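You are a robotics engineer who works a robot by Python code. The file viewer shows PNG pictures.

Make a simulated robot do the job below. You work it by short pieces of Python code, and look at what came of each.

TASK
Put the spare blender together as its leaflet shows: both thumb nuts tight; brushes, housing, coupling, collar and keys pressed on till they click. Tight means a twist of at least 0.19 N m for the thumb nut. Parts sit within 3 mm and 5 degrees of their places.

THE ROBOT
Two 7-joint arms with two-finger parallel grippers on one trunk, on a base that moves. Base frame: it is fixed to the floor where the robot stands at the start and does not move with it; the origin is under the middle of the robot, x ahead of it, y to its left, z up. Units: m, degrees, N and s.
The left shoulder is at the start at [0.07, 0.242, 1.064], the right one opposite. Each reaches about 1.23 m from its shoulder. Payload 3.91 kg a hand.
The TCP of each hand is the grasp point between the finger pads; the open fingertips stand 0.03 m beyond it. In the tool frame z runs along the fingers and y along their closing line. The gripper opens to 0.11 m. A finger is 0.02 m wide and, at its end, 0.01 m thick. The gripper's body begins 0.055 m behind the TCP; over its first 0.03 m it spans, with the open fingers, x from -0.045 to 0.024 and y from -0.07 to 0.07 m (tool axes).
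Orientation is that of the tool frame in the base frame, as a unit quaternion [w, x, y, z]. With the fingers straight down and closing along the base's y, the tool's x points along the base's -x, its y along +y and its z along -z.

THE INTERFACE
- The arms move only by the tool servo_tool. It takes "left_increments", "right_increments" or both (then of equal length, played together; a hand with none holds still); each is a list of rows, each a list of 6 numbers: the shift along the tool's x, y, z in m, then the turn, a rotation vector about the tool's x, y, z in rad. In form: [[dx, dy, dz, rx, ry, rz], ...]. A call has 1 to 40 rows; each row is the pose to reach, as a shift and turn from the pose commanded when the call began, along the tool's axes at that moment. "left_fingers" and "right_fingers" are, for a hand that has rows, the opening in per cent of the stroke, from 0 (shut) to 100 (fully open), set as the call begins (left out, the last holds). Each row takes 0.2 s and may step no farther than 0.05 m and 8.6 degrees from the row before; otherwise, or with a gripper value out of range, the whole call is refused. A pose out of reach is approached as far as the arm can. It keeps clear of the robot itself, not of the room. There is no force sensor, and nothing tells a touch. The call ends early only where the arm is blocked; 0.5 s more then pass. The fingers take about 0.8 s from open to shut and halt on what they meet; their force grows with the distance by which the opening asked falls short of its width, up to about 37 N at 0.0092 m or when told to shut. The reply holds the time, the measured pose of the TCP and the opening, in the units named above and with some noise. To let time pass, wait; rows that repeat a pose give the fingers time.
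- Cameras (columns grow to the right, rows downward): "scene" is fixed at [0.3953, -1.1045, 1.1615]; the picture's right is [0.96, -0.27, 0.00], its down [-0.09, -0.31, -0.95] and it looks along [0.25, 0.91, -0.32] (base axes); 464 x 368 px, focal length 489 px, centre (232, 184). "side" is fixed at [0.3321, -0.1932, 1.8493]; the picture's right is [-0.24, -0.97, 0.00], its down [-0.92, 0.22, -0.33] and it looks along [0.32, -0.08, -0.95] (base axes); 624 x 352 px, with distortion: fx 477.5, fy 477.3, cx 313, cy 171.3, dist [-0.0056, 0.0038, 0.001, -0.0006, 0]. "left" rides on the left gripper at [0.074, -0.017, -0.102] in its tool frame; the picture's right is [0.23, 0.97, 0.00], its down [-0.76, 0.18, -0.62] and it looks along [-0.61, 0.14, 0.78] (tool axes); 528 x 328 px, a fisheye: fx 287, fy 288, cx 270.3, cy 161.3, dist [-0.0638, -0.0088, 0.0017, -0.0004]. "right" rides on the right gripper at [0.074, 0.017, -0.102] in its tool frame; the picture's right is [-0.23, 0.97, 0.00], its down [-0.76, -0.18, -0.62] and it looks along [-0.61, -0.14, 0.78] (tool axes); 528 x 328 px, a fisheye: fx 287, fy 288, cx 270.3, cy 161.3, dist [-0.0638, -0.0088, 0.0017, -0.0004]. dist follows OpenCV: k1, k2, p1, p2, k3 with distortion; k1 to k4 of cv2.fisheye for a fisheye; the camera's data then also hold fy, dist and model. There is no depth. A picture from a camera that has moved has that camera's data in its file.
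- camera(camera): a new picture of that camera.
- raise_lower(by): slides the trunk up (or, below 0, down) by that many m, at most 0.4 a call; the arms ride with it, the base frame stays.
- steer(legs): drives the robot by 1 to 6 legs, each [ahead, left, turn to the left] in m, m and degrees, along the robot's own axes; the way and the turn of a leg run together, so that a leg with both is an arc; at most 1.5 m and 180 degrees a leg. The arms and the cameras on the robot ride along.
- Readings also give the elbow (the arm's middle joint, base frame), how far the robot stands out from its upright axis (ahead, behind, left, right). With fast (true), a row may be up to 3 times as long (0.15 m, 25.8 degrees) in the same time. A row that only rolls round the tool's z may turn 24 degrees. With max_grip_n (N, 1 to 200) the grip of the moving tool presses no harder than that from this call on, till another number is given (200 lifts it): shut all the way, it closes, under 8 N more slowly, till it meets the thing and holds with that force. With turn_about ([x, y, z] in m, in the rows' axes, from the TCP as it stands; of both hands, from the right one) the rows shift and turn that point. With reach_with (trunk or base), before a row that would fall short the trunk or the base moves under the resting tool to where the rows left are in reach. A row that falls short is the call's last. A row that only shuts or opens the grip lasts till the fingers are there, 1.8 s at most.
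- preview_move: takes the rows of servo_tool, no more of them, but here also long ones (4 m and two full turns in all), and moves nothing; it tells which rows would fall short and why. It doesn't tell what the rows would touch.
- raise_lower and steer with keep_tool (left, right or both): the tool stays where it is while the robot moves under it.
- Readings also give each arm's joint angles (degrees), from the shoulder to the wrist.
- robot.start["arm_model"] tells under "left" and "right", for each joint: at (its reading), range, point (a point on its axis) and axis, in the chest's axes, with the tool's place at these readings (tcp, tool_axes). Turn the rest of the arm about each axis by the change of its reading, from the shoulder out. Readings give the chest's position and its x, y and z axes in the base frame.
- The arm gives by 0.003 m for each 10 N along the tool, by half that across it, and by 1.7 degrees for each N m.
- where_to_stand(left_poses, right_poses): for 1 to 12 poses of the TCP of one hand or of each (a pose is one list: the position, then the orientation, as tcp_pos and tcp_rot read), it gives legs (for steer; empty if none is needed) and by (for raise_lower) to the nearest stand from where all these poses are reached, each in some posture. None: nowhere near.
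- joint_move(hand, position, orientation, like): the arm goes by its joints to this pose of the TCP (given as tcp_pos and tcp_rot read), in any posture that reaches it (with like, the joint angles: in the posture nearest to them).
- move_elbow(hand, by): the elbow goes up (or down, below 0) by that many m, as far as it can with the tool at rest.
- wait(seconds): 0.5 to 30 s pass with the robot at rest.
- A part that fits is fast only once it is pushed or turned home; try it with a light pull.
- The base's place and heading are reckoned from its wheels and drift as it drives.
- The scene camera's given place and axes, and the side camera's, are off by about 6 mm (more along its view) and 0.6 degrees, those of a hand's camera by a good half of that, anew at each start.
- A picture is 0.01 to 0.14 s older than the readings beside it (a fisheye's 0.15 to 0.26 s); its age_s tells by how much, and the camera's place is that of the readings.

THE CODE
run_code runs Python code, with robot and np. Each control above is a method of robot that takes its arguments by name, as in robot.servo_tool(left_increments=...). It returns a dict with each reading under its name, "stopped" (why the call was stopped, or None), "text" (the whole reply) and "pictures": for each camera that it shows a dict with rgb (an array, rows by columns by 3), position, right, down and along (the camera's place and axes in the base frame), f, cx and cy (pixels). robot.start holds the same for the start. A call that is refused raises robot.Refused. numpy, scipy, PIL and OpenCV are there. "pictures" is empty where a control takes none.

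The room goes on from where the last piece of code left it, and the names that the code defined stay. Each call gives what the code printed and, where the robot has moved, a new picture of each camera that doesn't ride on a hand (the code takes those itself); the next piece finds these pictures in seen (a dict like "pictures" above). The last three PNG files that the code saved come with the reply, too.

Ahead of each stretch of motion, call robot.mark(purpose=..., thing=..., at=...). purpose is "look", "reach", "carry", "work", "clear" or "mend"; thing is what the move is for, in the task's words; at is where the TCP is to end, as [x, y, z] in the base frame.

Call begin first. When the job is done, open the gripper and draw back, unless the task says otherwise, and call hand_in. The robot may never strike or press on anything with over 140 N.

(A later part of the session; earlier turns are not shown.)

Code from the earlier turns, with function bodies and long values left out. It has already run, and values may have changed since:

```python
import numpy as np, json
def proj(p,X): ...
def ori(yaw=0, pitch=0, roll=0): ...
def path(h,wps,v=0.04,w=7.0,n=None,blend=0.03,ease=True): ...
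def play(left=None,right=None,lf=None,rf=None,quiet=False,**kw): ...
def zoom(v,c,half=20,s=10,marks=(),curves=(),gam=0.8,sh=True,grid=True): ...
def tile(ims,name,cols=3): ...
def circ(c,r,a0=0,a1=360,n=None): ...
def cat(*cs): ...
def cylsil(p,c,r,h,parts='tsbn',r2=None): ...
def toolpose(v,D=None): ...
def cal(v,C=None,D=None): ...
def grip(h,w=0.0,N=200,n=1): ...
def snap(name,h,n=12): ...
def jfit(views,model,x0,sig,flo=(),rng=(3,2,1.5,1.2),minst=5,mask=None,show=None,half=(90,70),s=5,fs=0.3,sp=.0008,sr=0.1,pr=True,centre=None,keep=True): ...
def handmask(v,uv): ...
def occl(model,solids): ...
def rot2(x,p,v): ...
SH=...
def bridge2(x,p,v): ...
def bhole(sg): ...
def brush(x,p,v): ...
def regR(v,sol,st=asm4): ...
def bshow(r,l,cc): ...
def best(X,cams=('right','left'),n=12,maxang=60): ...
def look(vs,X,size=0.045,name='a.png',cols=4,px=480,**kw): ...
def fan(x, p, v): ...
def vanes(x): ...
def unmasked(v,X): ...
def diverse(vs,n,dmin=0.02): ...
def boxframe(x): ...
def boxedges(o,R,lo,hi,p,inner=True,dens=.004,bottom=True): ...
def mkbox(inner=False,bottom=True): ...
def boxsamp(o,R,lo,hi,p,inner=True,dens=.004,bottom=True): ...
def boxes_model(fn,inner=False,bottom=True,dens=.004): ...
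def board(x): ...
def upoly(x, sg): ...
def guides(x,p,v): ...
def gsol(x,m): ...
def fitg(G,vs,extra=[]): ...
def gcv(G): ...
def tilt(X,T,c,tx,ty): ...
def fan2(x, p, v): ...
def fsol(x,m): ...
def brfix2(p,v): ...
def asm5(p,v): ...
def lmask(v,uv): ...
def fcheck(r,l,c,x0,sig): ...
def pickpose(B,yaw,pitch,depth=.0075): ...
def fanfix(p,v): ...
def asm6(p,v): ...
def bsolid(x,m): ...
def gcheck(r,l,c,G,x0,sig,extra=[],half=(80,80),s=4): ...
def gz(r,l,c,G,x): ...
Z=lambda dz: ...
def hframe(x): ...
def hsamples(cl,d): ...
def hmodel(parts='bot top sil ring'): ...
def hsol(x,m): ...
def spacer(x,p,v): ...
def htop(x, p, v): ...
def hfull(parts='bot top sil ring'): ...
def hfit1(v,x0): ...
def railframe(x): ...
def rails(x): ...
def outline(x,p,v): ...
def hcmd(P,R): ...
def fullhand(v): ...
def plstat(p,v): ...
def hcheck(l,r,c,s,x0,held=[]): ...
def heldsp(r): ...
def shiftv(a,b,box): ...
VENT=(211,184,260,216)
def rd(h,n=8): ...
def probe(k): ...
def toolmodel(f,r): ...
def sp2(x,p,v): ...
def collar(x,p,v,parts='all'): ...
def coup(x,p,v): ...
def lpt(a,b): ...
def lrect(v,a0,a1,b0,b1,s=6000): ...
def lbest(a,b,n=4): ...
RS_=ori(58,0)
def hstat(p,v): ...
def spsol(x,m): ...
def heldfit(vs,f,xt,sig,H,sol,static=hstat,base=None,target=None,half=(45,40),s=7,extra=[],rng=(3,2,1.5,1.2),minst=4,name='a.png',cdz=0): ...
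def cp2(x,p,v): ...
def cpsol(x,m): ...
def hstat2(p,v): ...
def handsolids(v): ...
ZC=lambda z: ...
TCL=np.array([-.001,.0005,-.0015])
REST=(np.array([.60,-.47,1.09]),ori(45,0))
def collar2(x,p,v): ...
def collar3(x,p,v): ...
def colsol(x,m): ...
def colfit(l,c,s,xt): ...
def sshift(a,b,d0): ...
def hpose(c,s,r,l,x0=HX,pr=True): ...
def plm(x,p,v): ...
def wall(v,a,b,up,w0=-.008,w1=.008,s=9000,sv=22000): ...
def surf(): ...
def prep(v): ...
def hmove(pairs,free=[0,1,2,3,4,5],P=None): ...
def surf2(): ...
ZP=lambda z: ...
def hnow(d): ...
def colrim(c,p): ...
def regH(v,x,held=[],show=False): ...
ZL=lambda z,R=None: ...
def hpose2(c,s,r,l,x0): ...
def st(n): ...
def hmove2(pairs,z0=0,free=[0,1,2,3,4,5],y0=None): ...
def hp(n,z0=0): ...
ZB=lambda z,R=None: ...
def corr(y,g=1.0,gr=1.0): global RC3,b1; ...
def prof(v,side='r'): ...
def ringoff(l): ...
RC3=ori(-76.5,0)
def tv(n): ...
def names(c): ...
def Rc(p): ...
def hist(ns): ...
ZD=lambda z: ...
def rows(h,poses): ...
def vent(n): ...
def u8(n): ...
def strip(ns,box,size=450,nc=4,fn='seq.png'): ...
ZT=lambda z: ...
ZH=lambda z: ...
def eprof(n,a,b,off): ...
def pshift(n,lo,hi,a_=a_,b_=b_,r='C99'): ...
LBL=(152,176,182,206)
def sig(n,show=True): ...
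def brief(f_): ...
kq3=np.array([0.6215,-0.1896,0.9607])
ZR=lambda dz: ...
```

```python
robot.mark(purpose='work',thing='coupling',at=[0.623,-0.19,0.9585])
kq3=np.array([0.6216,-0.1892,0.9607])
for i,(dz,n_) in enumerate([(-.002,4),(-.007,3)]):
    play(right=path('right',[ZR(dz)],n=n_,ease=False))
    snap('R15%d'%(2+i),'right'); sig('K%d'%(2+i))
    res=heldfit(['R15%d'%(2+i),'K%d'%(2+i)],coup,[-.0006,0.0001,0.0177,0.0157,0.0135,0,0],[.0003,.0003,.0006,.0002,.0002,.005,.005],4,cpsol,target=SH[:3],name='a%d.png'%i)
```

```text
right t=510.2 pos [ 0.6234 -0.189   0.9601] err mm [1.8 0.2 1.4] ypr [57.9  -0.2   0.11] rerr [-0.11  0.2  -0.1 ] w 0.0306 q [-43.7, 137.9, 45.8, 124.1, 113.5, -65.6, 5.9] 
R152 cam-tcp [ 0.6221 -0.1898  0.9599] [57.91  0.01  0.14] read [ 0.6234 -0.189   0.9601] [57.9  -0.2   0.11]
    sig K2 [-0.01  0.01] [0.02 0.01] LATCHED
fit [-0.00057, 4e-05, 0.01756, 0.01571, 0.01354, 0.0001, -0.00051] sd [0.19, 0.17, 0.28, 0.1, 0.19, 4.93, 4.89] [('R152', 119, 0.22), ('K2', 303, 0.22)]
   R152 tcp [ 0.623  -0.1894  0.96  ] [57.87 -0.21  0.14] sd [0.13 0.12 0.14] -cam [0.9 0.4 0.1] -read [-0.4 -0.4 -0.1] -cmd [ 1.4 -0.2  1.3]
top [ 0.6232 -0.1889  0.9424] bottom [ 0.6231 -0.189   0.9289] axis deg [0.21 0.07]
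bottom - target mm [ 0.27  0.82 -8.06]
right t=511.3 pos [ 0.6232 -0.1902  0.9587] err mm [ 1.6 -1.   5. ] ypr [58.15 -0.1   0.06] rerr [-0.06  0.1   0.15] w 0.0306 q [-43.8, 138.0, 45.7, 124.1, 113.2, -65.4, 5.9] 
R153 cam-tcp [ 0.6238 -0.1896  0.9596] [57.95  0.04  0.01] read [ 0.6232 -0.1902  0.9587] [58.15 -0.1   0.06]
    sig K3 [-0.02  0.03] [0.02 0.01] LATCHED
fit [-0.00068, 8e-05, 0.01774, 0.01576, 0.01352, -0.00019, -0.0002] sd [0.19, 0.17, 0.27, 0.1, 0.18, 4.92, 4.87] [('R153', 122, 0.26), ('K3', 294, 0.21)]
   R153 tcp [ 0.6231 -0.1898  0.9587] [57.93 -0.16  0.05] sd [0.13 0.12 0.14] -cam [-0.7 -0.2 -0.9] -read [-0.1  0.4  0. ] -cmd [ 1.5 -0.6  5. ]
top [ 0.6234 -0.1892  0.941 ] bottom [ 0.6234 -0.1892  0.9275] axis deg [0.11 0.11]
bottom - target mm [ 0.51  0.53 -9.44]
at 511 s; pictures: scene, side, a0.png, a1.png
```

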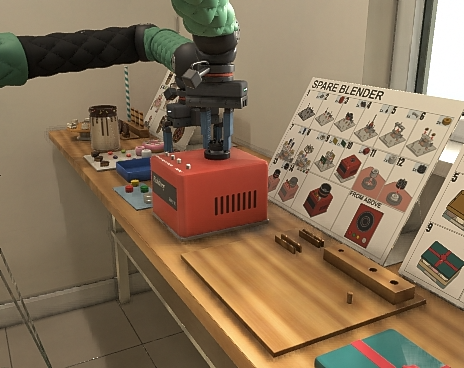

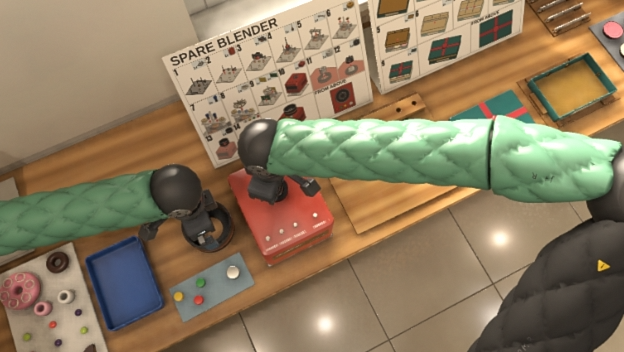

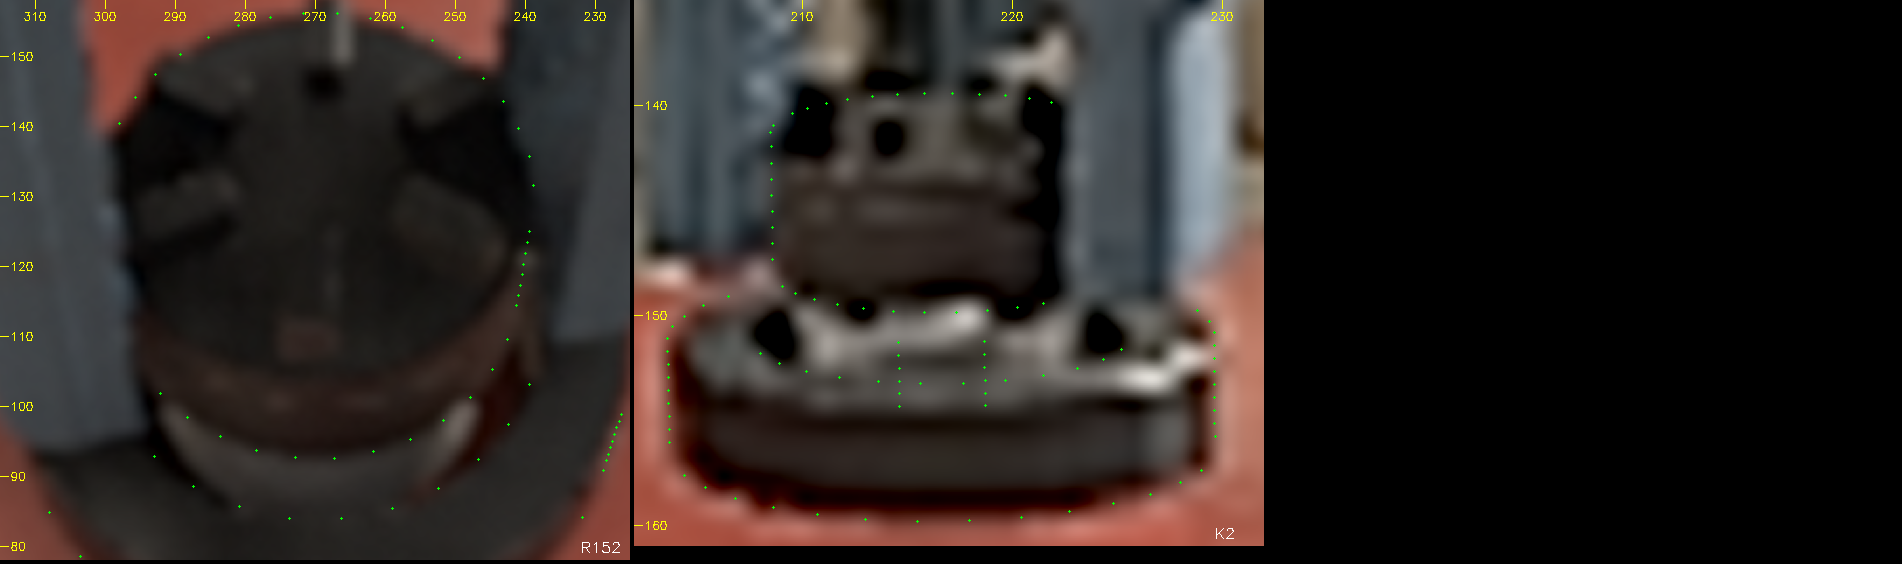

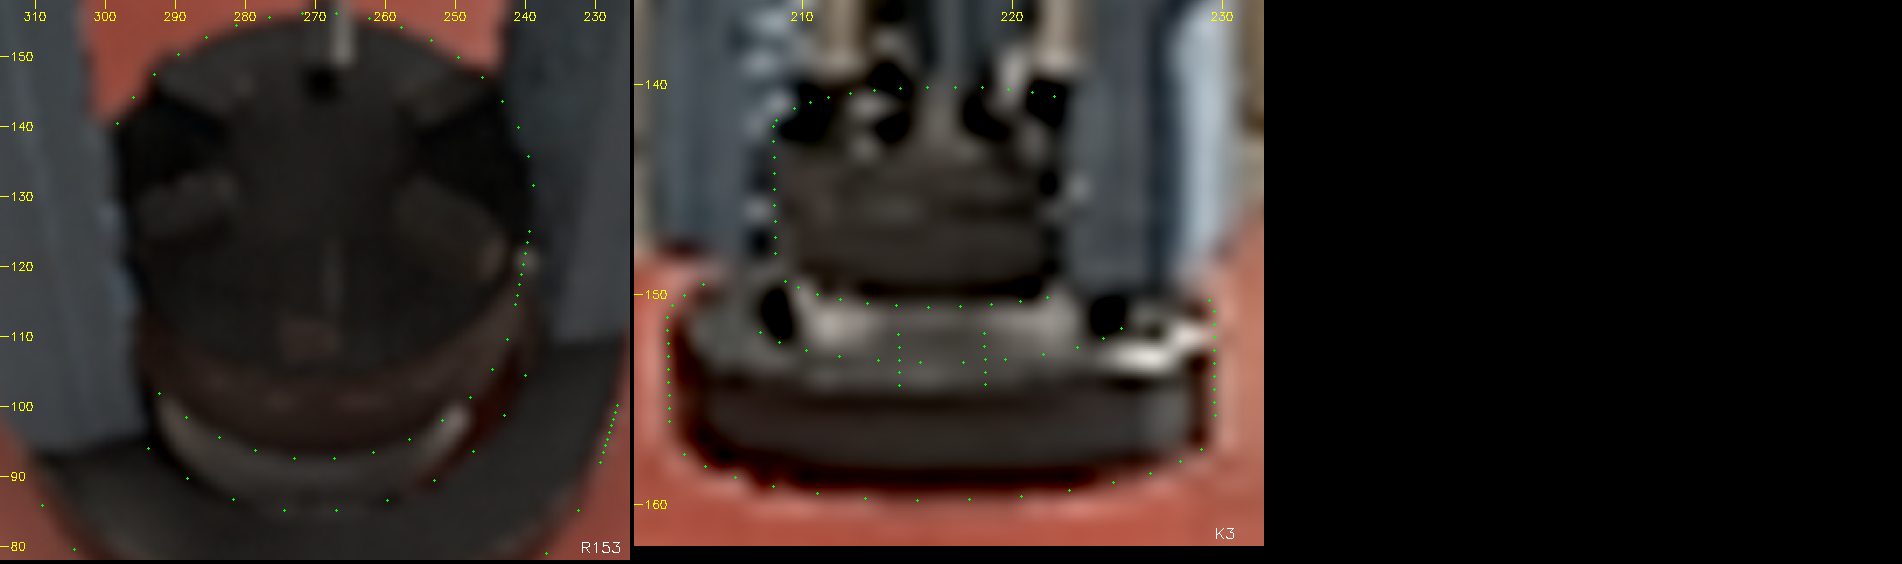

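```python
play(right=[ZR(-.004),ZR(-.0015)])
play(right=[ZR(-.0015)]*2+path('right',[ZR(.005)],n=3,ease=False),max_grip_n=1)
snap('R154','right'); sig('K4')
res=heldfit(['R154','K4'],coup,[-.0006,0.0001,0.0222,0.0157,0.0135,0,0],[.0006,.0006,.002,.0002,.0002,.005,.005],4,cpsol,target=SH[:3])
```

```text
right t=511.9 pos [ 0.6233 -0.1902  0.9587] err mm [ 1.7 -1.  -0.5] ypr [58.15 -0.14  0.21] rerr [-0.01  0.26  0.15] w 0.0306 q [-43.7, 137.9, 45.7, 124.1, 113.4, -65.5, 5.8] 
right t=513.5 pos [ 0.6235 -0.1893  0.9625] err mm [ 1.9 -0.1 -3.2] ypr [57.9   0.01  0.26] rerr [ 0.14  0.21 -0.1 ] w 0.0314 q [-43.3, 137.8, 45.8, 124.1, 113.9, -65.8, 5.6] 
R154 cam-tcp [ 0.6231 -0.1909  0.9626] [57.93  0.05  0.18] read [ 0.6235 -0.1893  0.9625] [57.9   0.01  0.26]
    sig K4 [-0.02  0.03] [0.02 0.01] LATCHED
fit [-0.00102, -0.00013, 0.01944, 0.0158, 0.01362, 0.00079, -0.00183] sd [0.24, 0.17, 0.36, 0.1, 0.19, 4.94, 4.92] [('R154', 122, 0.2), ('K4', 309, 0.23)]
   R154 tcp [ 0.623  -0.1894  0.9624] [57.88 -0.05  0.25] sd [0.13 0.12 0.14] -cam [-0.1  1.4 -0.2] -read [-0.5 -0.1 -0.1] -cmd [ 1.4 -0.2 -3.3]
top [ 0.6236 -0.1886  0.943 ] bottom [ 0.6235 -0.1886  0.9294] axis deg [ 0.22 -0.2 ]
bottom - target mm [ 0.67  1.22 -7.56]
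at 514 s; pictures: scene, side, a.png
```

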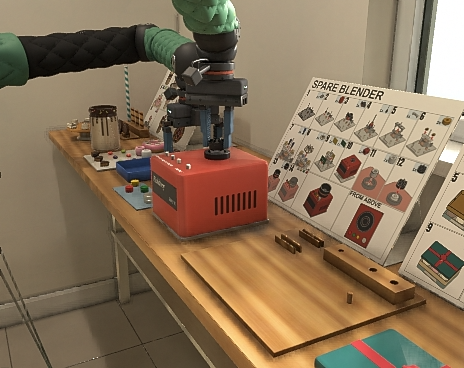

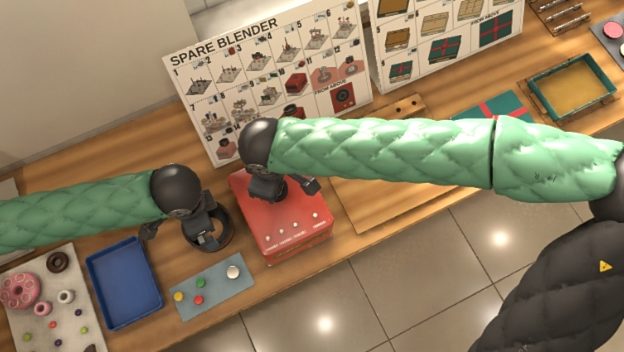

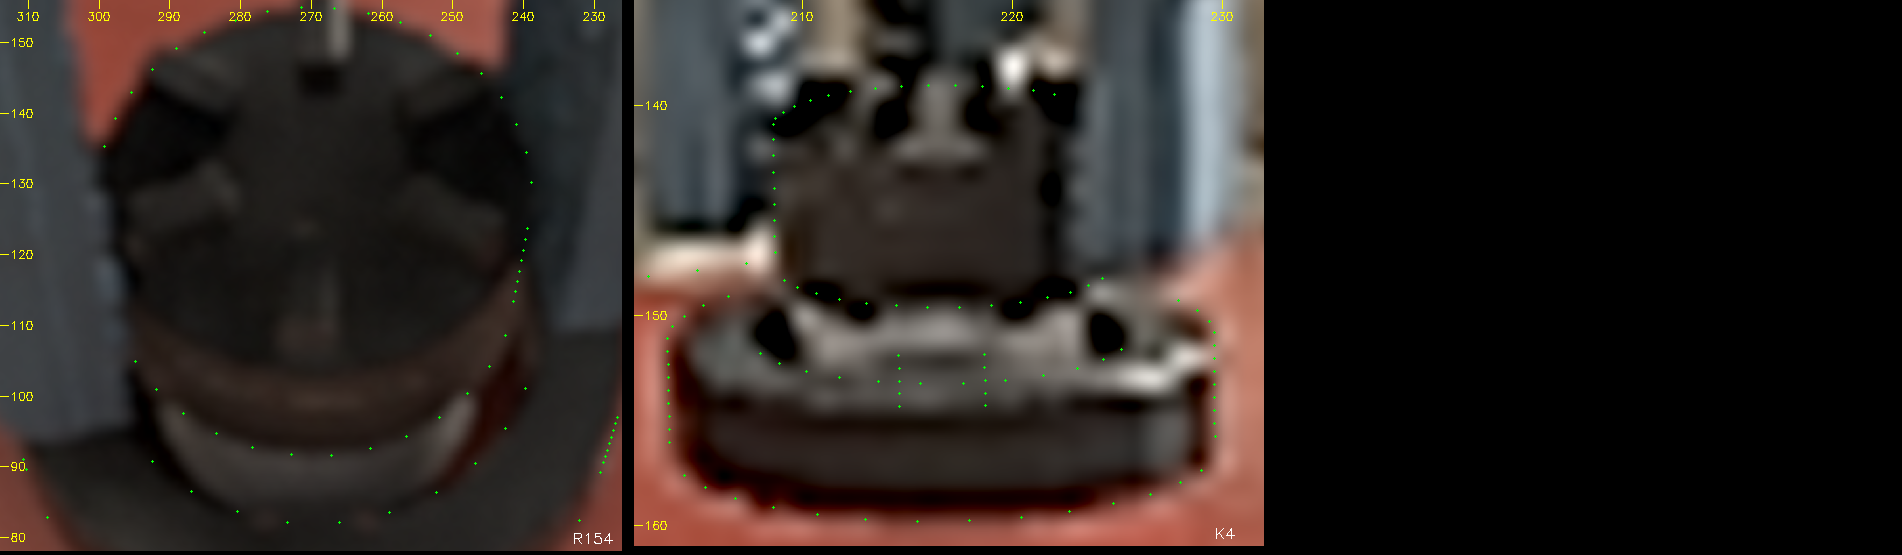

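```python
def spm_(x,p,v):
    d=p['position']-x[:3]; az=np.degrees(np.arctan2(d[1],d[0]))
    return circ(np.array(x[:3]),x[3],az-55,az+55,24)
ims=[]
for n in ['R151','R152','R153','R154']:
    p_=cal(n)
    cv=[proj(p_,circ(np.array([0.6231,-0.1891,zz]),0.0125)[0]) for zz in (0.9268,)]
    ims.append(zoom(n,proj(p_,np.array([[0.6231,-0.1891,0.9268]])+0.008*np.array([[-0.53,-0.85,0]]))[0],(36,26),12,curves=cv,gam=0.6))
tile(ims,'a.png',2)
strip(['K2','K3','K4','C99'],(200,132,236,168),size=450,nc=4,fn='b.png')
```

```text
at 514 s; pictures: a.png, b.png
```

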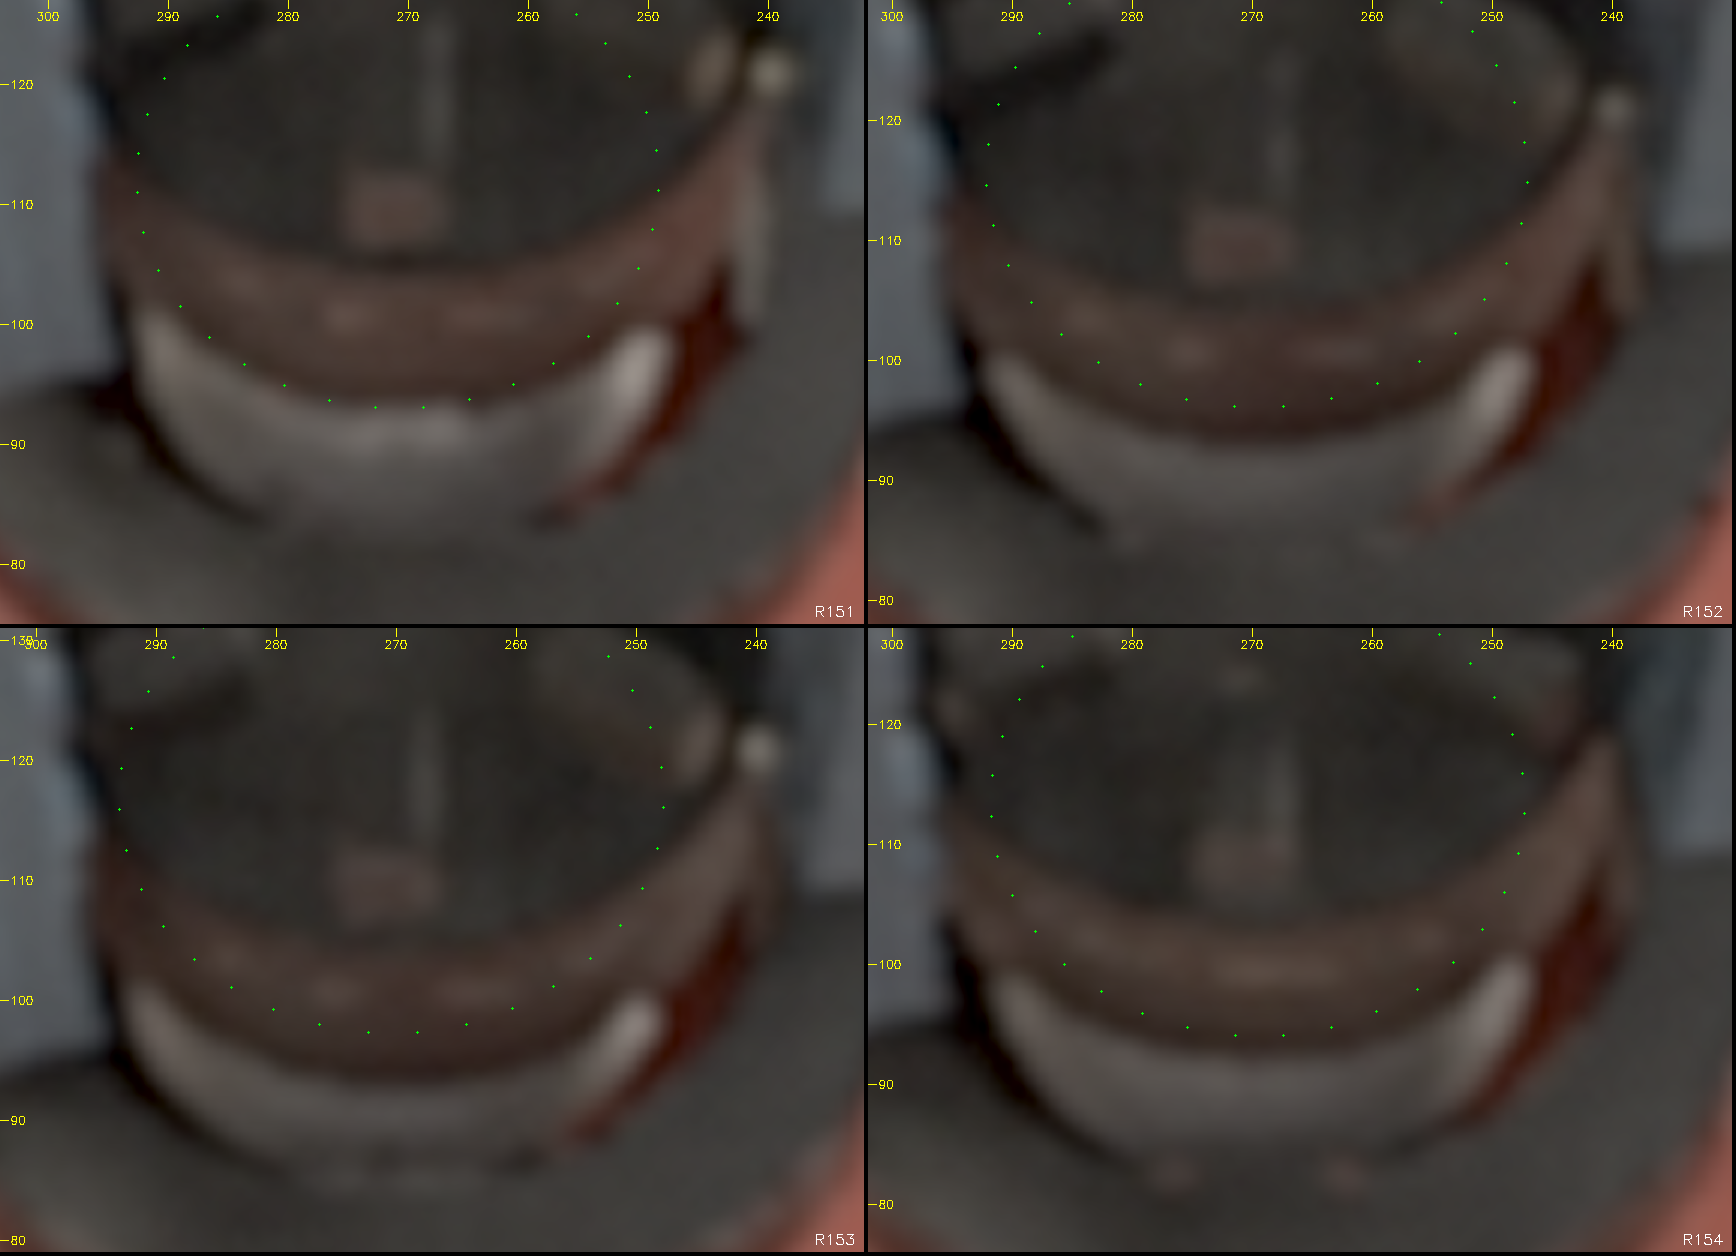

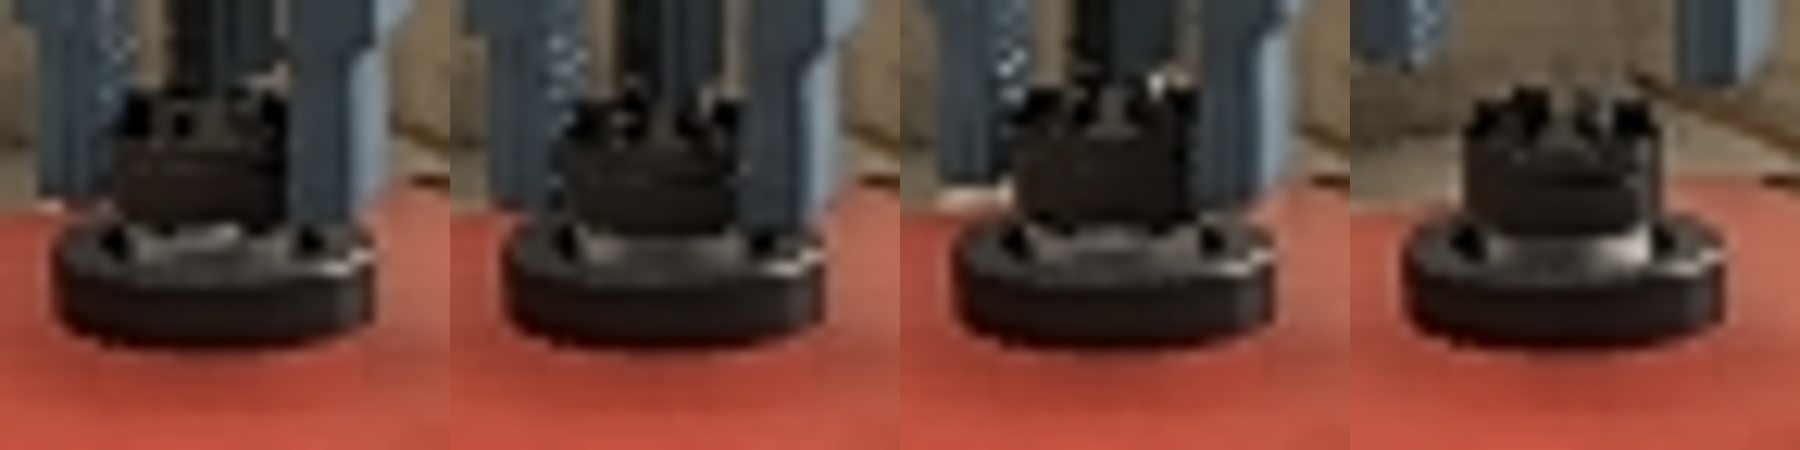

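```python
robot.mark(purpose='mend',thing='coupling',at=[0.623,-0.19,0.9625])
grip('right',0.037,200,1)
snap('R155','right'); sig('K5')
res=heldfit(['R155','K5'],coup,[-.0006,0.0001,0.020,0.0157,0.0135,0,0],[.001,.001,.002,.0002,.0002,.005,.005],4,cpsol,target=SH[:3])
strip(['K2','K3','K4','K5'],(200,132,236,168),size=450,nc=4,fn='b.png')
strip(['Rv0','Rv1','Rv2','Rv3','Rv4','Rv5','Rv6','R155'],(230,65,310,145),size=450,nc=4,fn='c.png')
```

```text
right t=514.1 pos [ 0.623  -0.1889  0.9639] err mm [ 1.4  0.3 -1.8] ypr [57.9   0.07  0.36] rerr [ 0.25  0.27 -0.1 ] w 0.0366 q [-43.3, 137.8, 45.9, 124.1, 114.0, -65.8, 5.6] 
R155 cam-tcp [ 0.6219 -0.1891  0.9641] [58.    0.06  0.19] read [ 0.623  -0.1889  0.9639] [57.9   0.07  0.36]
    sig K5 [-0.02  0.03] [0.02 0.  ] LATCHED
fit [-0.00033, -0.00064, 0.02255, 0.01566, 0.01361, -9e-05, -0.00115] sd [0.24, 0.13, 0.35, 0.09, 0.18, 4.92, 4.92] [('R155', 138, 0.2), ('K5', 318, 0.23)]
   R155 tcp [ 0.6223 -0.1895  0.964 ] [57.84 -0.05  0.31] sd [0.13 0.12 0.14] -cam [ 0.4 -0.4 -0.1] -read [-0.7 -0.6  0.1] -cmd [ 0.7 -0.3 -1.7]
top [ 0.6229 -0.1895  0.9414] bottom [ 0.6228 -0.1895  0.9278] axis deg [ 0.26 -0.17]
bottom - target mm [-0.03  0.32 -9.08]
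at 514 s; pictures: scene, side, a.png, b.png, c.png
```

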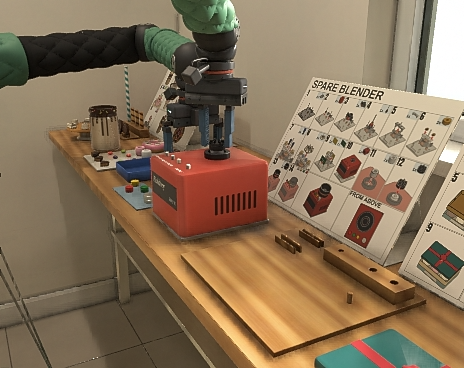

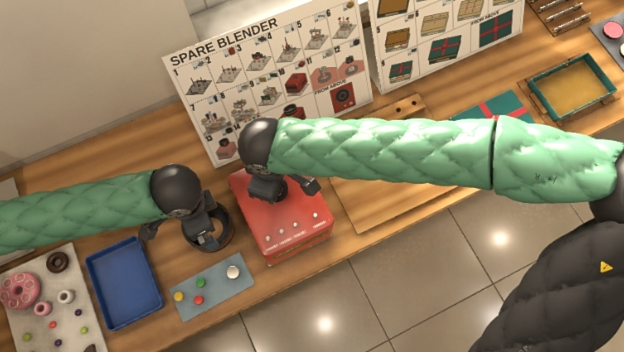

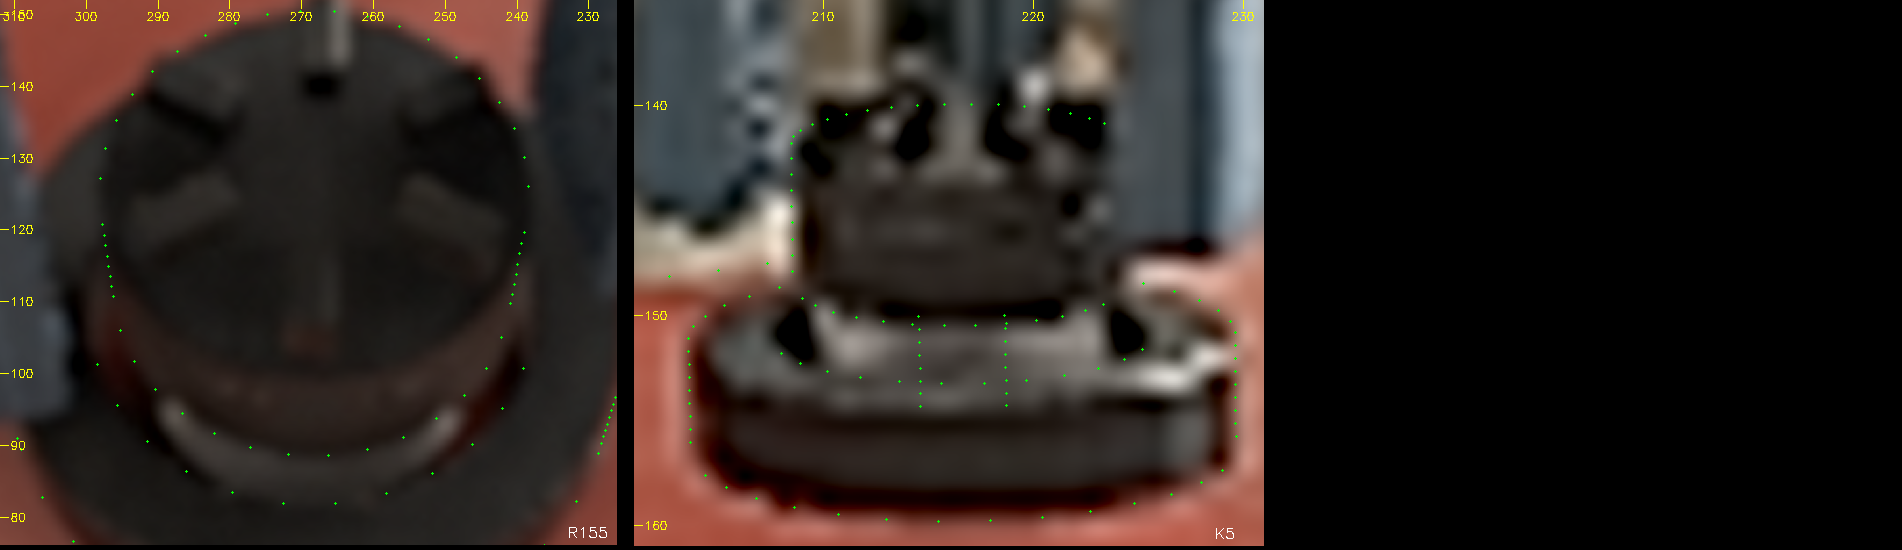

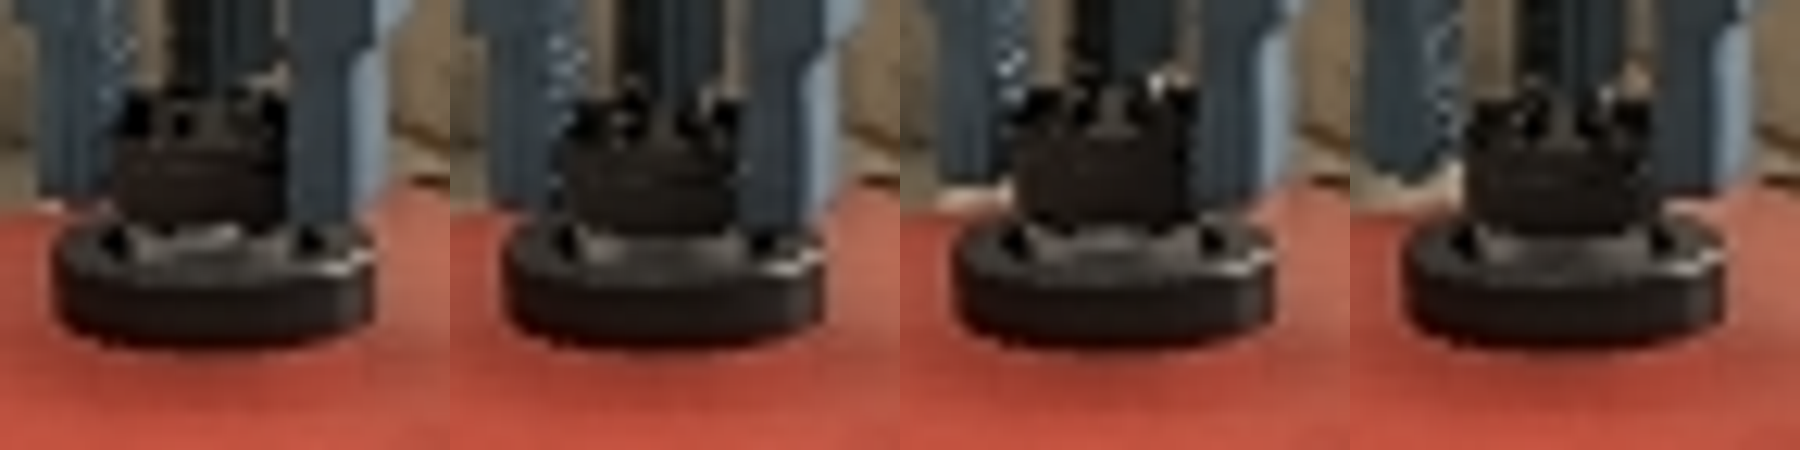

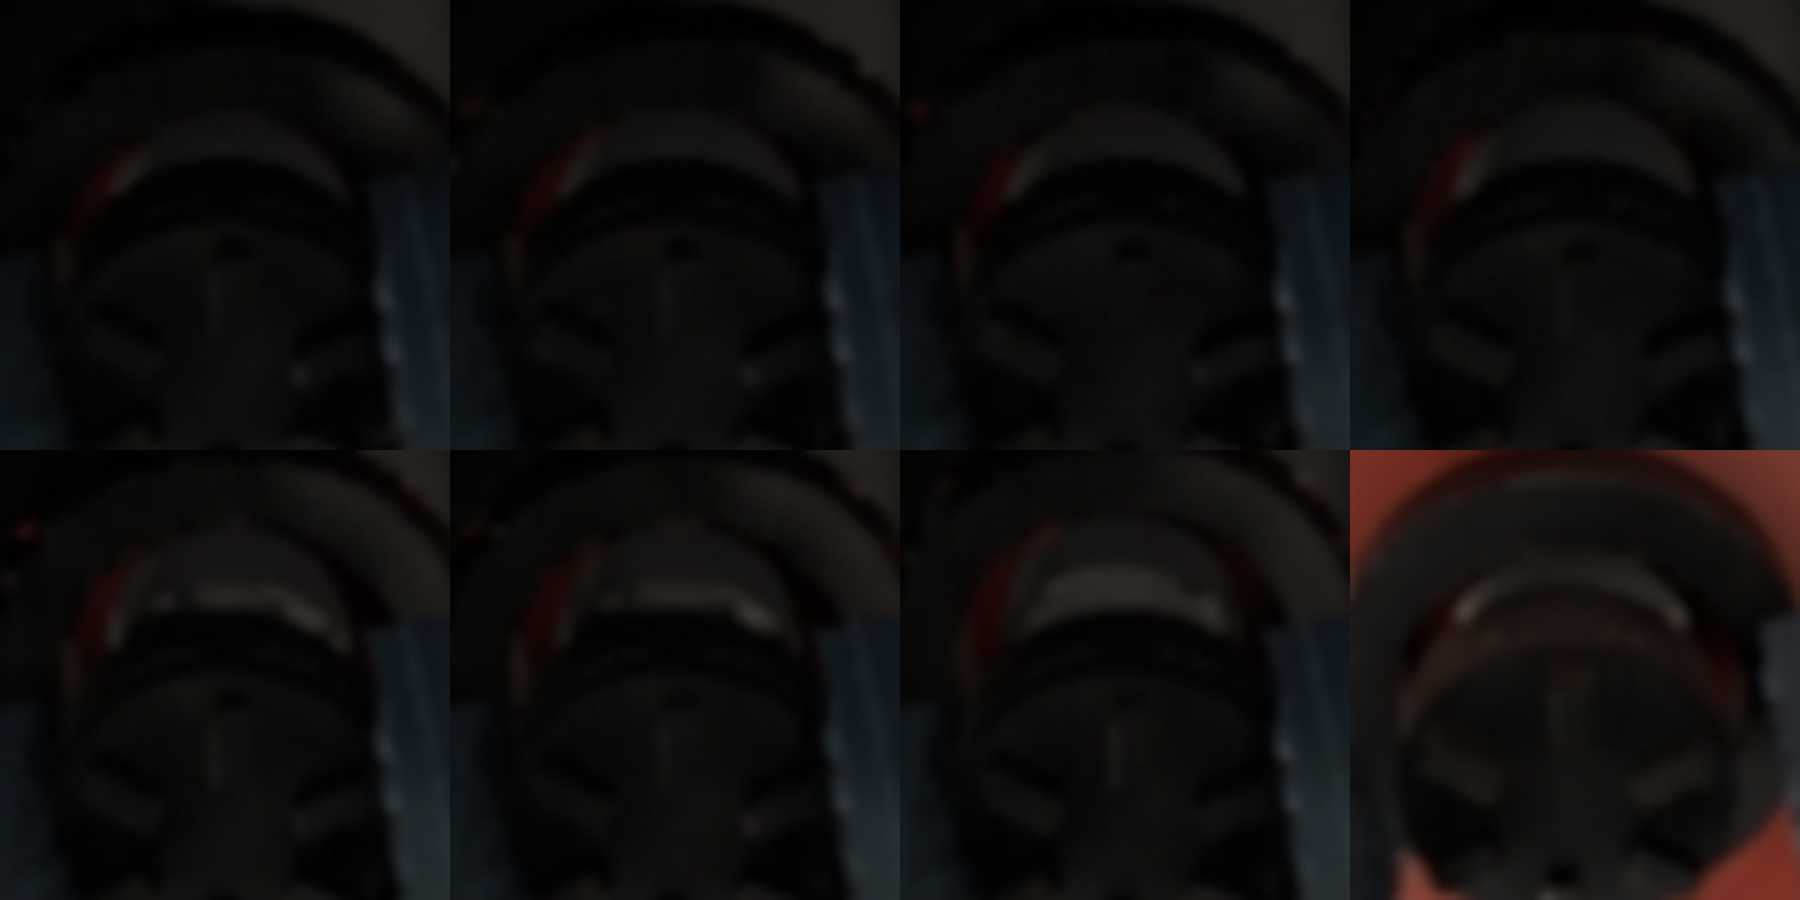

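```python
for n in ['J1','J2','K0','K1','K2','K3','K4','K5','C99','C100','C101','Cr1','Cr3']:
    print(n,[np.round(shiftv('K2',n,b),3) for b in (VENT,LBL,(186,168,262,180),(160,205,200,240))],hmove([('K2',n)],[0,1,2])[0][:3])
```

```text
J1 [array([ 0.003, -0.005], dtype=float32), array([-0.017, -0.001], dtype=float32), array([ 0.145, -0.122], dtype=float32), array([0.067, 0.049], dtype=float32)] [-0.04 -0.08  0.05]
J2 [array([ 0.004, -0.001], dtype=float32), array([-0.022, -0.015], dtype=float32), array([ 0.094, -0.092], dtype=float32), array([ 0.011, -0.02 ], dtype=float32)] [-0.07 -0.14  0.09]
K0 [array([ 0.   , -0.006], dtype=float32), array([ 0.001, -0.001], dtype=float32), array([ 0.061, -0.06 ], dtype=float32), array([0.024, 0.005], dtype=float32)] [-0.01 -0.01  0.01]
K1 [array([ 0.001, -0.003], dtype=float32), array([-0.008, -0.003], dtype=float32), array([-0.034,  0.078], dtype=float32), array([ 0.023, -0.003], dtype=float32)] [-0.02 -0.04  0.01]
K2 [array([-0., -0.], dtype=float32), array([0., 0.], dtype=float32), array([-0.,  0.], dtype=float32), array([-0., -0.], dtype=float32)] [0. 0. 0.]
K3 [array([ 0.001, -0.007], dtype=float32), array([-0.002,  0.004], dtype=float32), array([ 0.507, -0.162], dtype=float32), array([0.048, 0.002], dtype=float32)] [ 0.02  0.04 -0.02]
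K4 [array([-0.001, -0.01 ], dtype=float32), array([-0.   ,  0.002], dtype=float32), array([ 0.016, -0.01 ], dtype=float32), array([0.053, 0.012], dtype=float32)] [ 0.01  0.01 -0.  ]
K5 [array([-0.001, -0.01 ], dtype=float32), array([ 0.002, -0.001], dtype=float32), array([ 0.016, -0.022], dtype=float32), array([0.002, 0.002], dtype=float32)] [ 0.02  0.03 -0.01]
C99 [array([ 0.005, -0.023], dtype=float32), array([ 0.001, -0.01 ], dtype=float32), array([ 0.029, -0.065], dtype=float32), array([-0.022, -0.003], dtype=float32)] [-0.05 -0.14  0.06]
C100 [array([0.017, 0.039], dtype=float32), array([-0.003,  0.041], dtype=float32), array([-0.073, -0.002], dtype=float32), array([0.07 , 0.116], dtype=float32)] [ 0.01 -0.05 -0.1 ]
C101 [array([0.019, 0.061], dtype=float32), array([-0.005,  0.057], dtype=float32), array([ 0.524, -0.026], dtype=float32), array([0.107, 0.085], dtype=float32)] [-0.04 -0.14 -0.03]
Cr1 [array([-0.018, -0.013], dtype=float32), array([-0.024, -0.02 ], dtype=float32), array([-0.209,  0.385], dtype=float32), array([0.025, 0.037], dtype=float32)] [-0.    0.02  0.01]
Cr3 [array([-0.012,  0.006], dtype=float32), array([-0.03 , -0.014], dtype=float32), array([-0.03,  0.41], dtype=float32), array([-0.032,  0.013], dtype=float32)] [-0.02 -0.03  0.02]
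at 514 s; pictures: none, as the robot has not moved
```

```python
for nm in ['B1','B2','BRS','BR2','BM','BH','BIN','ST','STS','RO','RO2','FANX','NM','PL']:
    print(nm,np.round(globals()[nm],4) if isinstance(globals()[nm],np.ndarray) else globals()[nm])
for f_ in [brush,rot2,bhole,bridge2]: brief(f_)
```

```text
B1 [ 0.6186 -0.1719  0.8848  0.007   0.0112  0.0053  0.0188  0.      0.    ]
B2 [ 0.6265 -0.207   0.8846  0.007   0.0112  0.0053  0.0188  0.      0.    ]
BRS [ 0.6226 -0.1894  0.8733  0.2204  0.044   0.018   0.0553  0.0134  0.0035  0.006   0.0045  0.0077  0.0092  0.0297]
BR2 [ 0.6211 -0.3746  0.8173  1.8158  0.044   0.018   0.0553  0.0134  0.0035  0.006   0.0045  0.0077  0.0092  0.0297]
BM [0.     0.     0.0242 0.007  0.0112 0.0053 0.0188 0.     0.    ]
BH {'br1': array([ 0.7851, -0.5198,  0.8185,  0.0067,  0.0107]), 'br2': array([ 0.7939, -0.5618,  0.819 ,  0.0067,  0.0113])}
BIN [-0.     -0.      0.0186]
ST [ 0.6387 -0.459   0.8225  0.0873  0.0441  0.0095  0.0036  0.029   0.0217  0.0341]
STS [ 0.6231 -0.1892  0.8433  0.2201  0.0441  0.0095  0.0036  0.029   0.0217  0.0341]
RO [ 0.7699 -0.4465  0.9325  0.004   0.8638  0.0097  0.8445  0.0197  0.8088]
RO2 [ 0.6245 -0.188   0.8643  0.0058 -0.0072  0.0044  0.0191  0.0511  0.0202  0.0687  0.0097]
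FANX [ 0.6229 -0.1898  0.9046  0.      0.      0.0307  0.6228 -0.1896]
NM [ 0.6134 -0.1454  0.9041  0.012   0.0093  0.0035]
PL [ 0.6231 -0.1892  0.7911  0.2201  0.044   0.0028  0.0955  0.0096  0.0133 -0.1146  0.0752  0.0791]
== brush ('x', 'p', 'v') None

6: 
7: np array x None 3 [:] call1 =>c cat cylsil p, c x 3 [] x 4 [] 'tsb' V v [] 'cam' [] 'right' 'n' '' + call5 cylsil p, c x 4 [] EZ * - x 5 [] x 6 [] 'sb' call5 cylsil p, c x 4 [] 0.004 + EZ * - x 5 [] x 6 [] 0.004 - 's' call5 call3 =>X, T 
8: X, X None None sli2 2 None sli2 tup2 [] x 2 [] - x 7 [] x 8 [] 0 lis3 * + T tup2 RET 
== rot2 ('x', 'p', 'v') None

10: 
11: x tup1 <fn> =>c lis0 =>cs 
12: c cs p x tup4 <fn> =>cy 
14: cy 0 x 6 [] x 5 [] 'sb' call4 cy 0 x 6 [] 0.7 * x 5 [] 's' call4 cy x 6 [] x 7 [] x 8 [] 'sb' call4 cy x 6 [] 0.002 + x 7 [] 0.002 - x 8 [] 's' call4 cy x 9 [] 0.009 - x 9 [] x 10 [] 'st' call4 cy x 9 [] x 9 [] 0.06 + x 5 [] 's' call4 
15: cat cs call0 RET 

    11: np array x 0 [] x 3 [] h * + x 1 [] x 4 [] h * + x 2 [] h + lis3 call1 RET 

    12: 
    13: cylsil p c h1 call1 r, h1 h0 - parts call5 =>X, T X, X None None sli2 2 None sli2 tup2 [] c h1 call1 2 [] - x 3 [] x 4 [] 0 lis3 * + =>X cs append X, T tup2 call1 
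== bhole ('sg',) None

8: 
9: frame BRS call1 =>o, ex =>ey, o sg BRS 5 [] * ey * + RET 
== bridge2 ('x', 'p', 'v') None

3: 
4: frame x call1 =>o, ex =>ey lis0 =>cs 
5: V v [] 'cam' [] 'left' cs append bridge x, p v call3 call1 
6: (1, -1) =>sg 
7: cs append cylsil p, o sg, x 4 [] * ey * + x 11 [] EZ * - x 12 [] x 13 [] x 11 [] - 'sb' call5 call1 
8: V v [] 'cam' [] 'right' 
9: o, x 11 [] EZ * - =>b 
10: cs seg b, sg x 7 [] * ex * + 0.95 x 6 [] * ey * - b, sg x 7 [] * ex * + 0.95 x 6 [] * ey * + 16 call3 seg b, sg x 6 [] * ey * + 0.85 x 7 [] * ex * - b, sg x 6 [] * ey * + 0.85 x 7 [] * ex * + 6 call3 lis2 += =>cs 
6: 
11: cat cs call0 RET
at 514 s; pictures: none, as the robot has not moved
```

```python
brief(colrim); brief(colfit); brief(collar3); brief(colsol)
snap('L151','left')
ims=[]
def crim(x,p,v): return cat(circ(np.array(x[:3]),0.053,n=60),circ(np.array(x[:3]),0.048,n=60))
xc=jfit(['L151'],crim,[0.6083,-0.0268,0.8336],[.003,.003,.001],mask=handmask,show=ims,half=(110,100),s=4,rng=(4,3,2,1.5),minst=3)
t_,R_t=toolpose('L151'); print('in tool',R_t.T@(xc-t_)*1e3, 'world',(xc-t_)*1e3)
tile(ims,'a.png',1)
```

```text
== colrim ('c', 'p') None

3: 
4: p 'position' [] c - =>d np degrees np arctan2 d 1 [] d 0 [] call2 call1 =>az 
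5: cat circ c 0.0004 EZ * - 0.05285 az 70 + az 290 + 36 call5 circ c 0.0004 EZ * - 0.04808 az 75 - az 75 + 24 call5 cylsil p, c 0.053 0.0536 'b' call5 call3 RET 
== colfit ('l', 'c', 's', 'xt') None

7: 
8: DV pop l None call2 l c, s lis3 =>vs 
9: toolpose l call1 =>t, R t, R np array xt None 3 [:] call1 @ + =>w 'c' w lis0 (0, 0, 0.002) + xt 3 [] 0.002 + xt 5 [] 0.004 + tup4 lis1 =>body 
10: fullhand l call1 fullhand 'R143' call1 + =>hs 
11: <fn> =>st 
13: occl st, body hs + HB + call2 =>m2 
14: <fn> =>ringin 
17: occl toolmodel collar3 l call2 handsolids l call1 fullhand 'R143' call1 None 0 [:] + call2 =>m1 occl toolmodel collar3 l call2 hs call2 =>m1b 
18: l m1 m1b m2 ringin tup5 <fn> =>mm 
19: jfit vs, mm xt lis0 (0.001, 0.001, 0.001, 0, 0, 0.0003, 0, 0, 0.005, 0.005) l lis1 handmask 3 (3, 2.5, 2, 1.5, 1.2) ('flo', 'mask', 'minst', 'rng') call8 =>x 
20: toolpose l call1 =>t, R R np diag lis0 (-1, 1, -1.0) call1 @ Rot from_rotvec x -2 [] x -1 [] 0 lis3 call1 as_matrix call0 @ =>Rw, t R, x None 3 [:] @ + =>o, o Rw None None sli2 2 tup2 [] x 5 [] * - =>b 
21: print 'top' o 'axis' np degrees Rw None 2 sli2 2 tup2 [] call1 round 2 call1 'bottom - ring base mm' b HX None 3 [:] - 1000.0 * round 2 call1 call6 
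22: tile zoom l (268, 100) (62, 55) 7.5 0.55 proj cal l call1 mm x cal l call1 l call3 0 [] call2 lis1 ('gam', 'curves') call6 zoom c (212, 148) (42, 37) 11 proj cal c call1 mm x cal c call1 c call3 0 [] call2 lis1 ('curves',) call5 lis2 'a.png' 2 call3 
23: x RET 

    11: 
    12: hfull call0 HX p, v call3 =>X, T X, T tup2 RET 

    14: 
    15: np array HX None 3 [:] call1 0 0 HX 13 [] lis3 + =>o, p 'position' [] o - =>d np degrees np arctan2 d 1 [] d 0 [] call2 call1 =>az 
    16: cat circ o 0.0003 EZ * - HX 11 [] 0.0002 - az 125 + az 235 + 16 call5 circ o 0.0003 EZ * - HX 12 [] az 45 - az 45 + 12 call5 call2 RET 

    18: v l cat m1 x, p v call3 m2 x, p v call3 ringin x, p v call3 call3 RET cat m1b x, p v call3 m2 x, p v call3 call2 RET 
== collar3 ('x', 'p', 'v') None

1: 
2: np array x None 3 [:] call1 =>c, x 3 8 [:] =>ro, ri =>H, rh =>fl 
3: V v [] 'cam' [] 'left' 
4: collar2 x, p v call3 =>X, T cat X, T tup2 cylsil p, c ro, H 'b' call5 call2 RET 
5: cat cylsil p, c ro 0.0002 - H 'sbt' call5 call1 RET 
== colsol ('x', 'm') None

6: lis0 RET 
L151 cam-tcp [ 0.6076 -0.0268  0.8939] [-76.59  -0.18  -0.02] read [ 0.6097 -0.0254  0.8927] [-76.44  -0.18  -0.14]
fit [0.60748, -0.0273, 0.83509] sd [0.07, 0.1, 0.19] [('L151', 114, 0.16)]
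in tool [-0.689  -0.2146 58.7718] world [ -0.1091  -0.549  -58.771 ]
at 514 s; pictures: a.png
```

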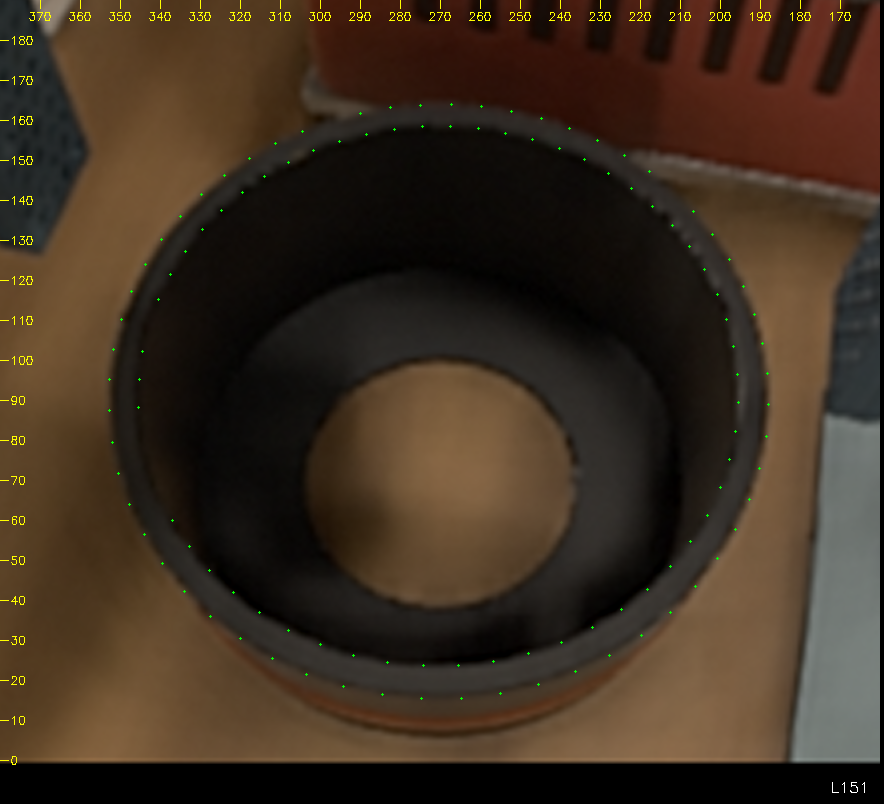

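```python
robot.mark(purpose='reach',thing='collar',at=[0.6094,-0.0266,0.843])
cp_=np.array([0.6094,-0.0266,0.0])
wr=path('right',[ZR(.04),(np.array([0.612,-0.30,1.05]),ori(52,0)),REST],v=0.04,blend=0.02)
wl=path('left',[ZT(.843)],n=7)
play(left=wl,right=wr)
grip('left',0.0,12,1)
snap('L152','left'); sig('M0')
```

```text
left t=516.6 pos [ 0.609  -0.0254  0.8414] err mm [-0.4  1.2 -1.6] ypr [-76.44  -0.18  -0.14] rerr [0.14 0.18 0.06] w 0.1099 q [93.1, 29.1, -96.3, 118.9, 89.7, -84.5, 13.1] 
right t=516.6 pos [ 0.6001 -0.471   1.0891] err mm [ 0.1 -1.  -0.9] ypr [44.92  0.26  0.02] rerr [ 0.19 -0.17 -0.08] w 0.0366 q [-21.7, 109.9, 36.6, 117.0, 112.2, -92.6, -7.4] 
left t=517.4 pos [ 0.6091 -0.0258  0.8416] err mm [-0.3  0.8 -1.4] ypr [-76.6   -0.14   0.18] rerr [ 0.18 -0.14 -0.1 ] w 0.1048 q [93.1, 29.1, -96.4, 118.9, 89.5, -84.5, 13.2] 
L152 cam-tcp [ 0.6084 -0.0257  0.841 ] [-76.47  -0.15   0.06] read [ 0.6091 -0.0258  0.8416] [-76.6   -0.14   0.18]
    sig M0 [-0.01  0.02] [ 0.01 -0.  ] LATCHED
at 517 s; pictures: scene, side
```

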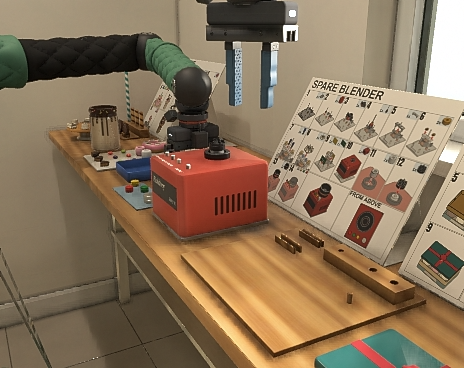

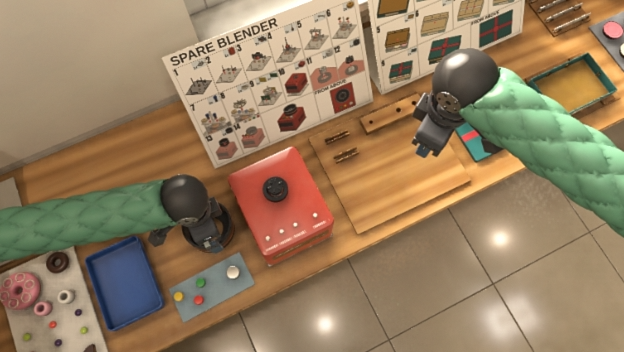

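```python
robot.mark(purpose='carry',thing='collar',at=[0.6238,-0.1888,0.9745])
cq=np.array([0.6238,-0.1886,0.0]); ZQ=lambda z:(cq+[0,0,z],RC3)
w1=path('left',[ZT(1.022),ZQ(1.024),ZQ(.9897)],v=0.04,blend=0.022)
play(left=w1+[ZQ(.9897)])
snap('L153','left'); snap('SM1','side'); sig('M1'); snap('R156','right')
print([k for k in ['TCL','xcol','xc3'] if k in globals()], np.round(TCL,4))
```

```text
left t=520.4 pos [ 0.6239 -0.1872  0.9873] err mm [ 0.1  1.4 -2.4] ypr [-76.6   -0.14   0.18] rerr [ 0.18 -0.14 -0.1 ] w 0.1048 q [102.0, 11.8, -89.5, 103.9, 101.5, -90.1, 15.6] 
L153 cam-tcp [ 0.6226 -0.188   0.987 ] [-76.49  -0.11   0.14] read [ 0.6239 -0.1872  0.9873] [-76.6   -0.14   0.18]
    sig M1 [-0.01  0.01] [ 0.01 -0.01] LATCHED
R156 cam-tcp [ 0.6    -0.471   1.0878] [44.89  0.23 -0.03] read [ 0.6005 -0.4711  1.0891] [44.92  0.21 -0.09]
['TCL'] [-0.001   0.0005 -0.0015]
at 520 s; pictures: scene, side
```

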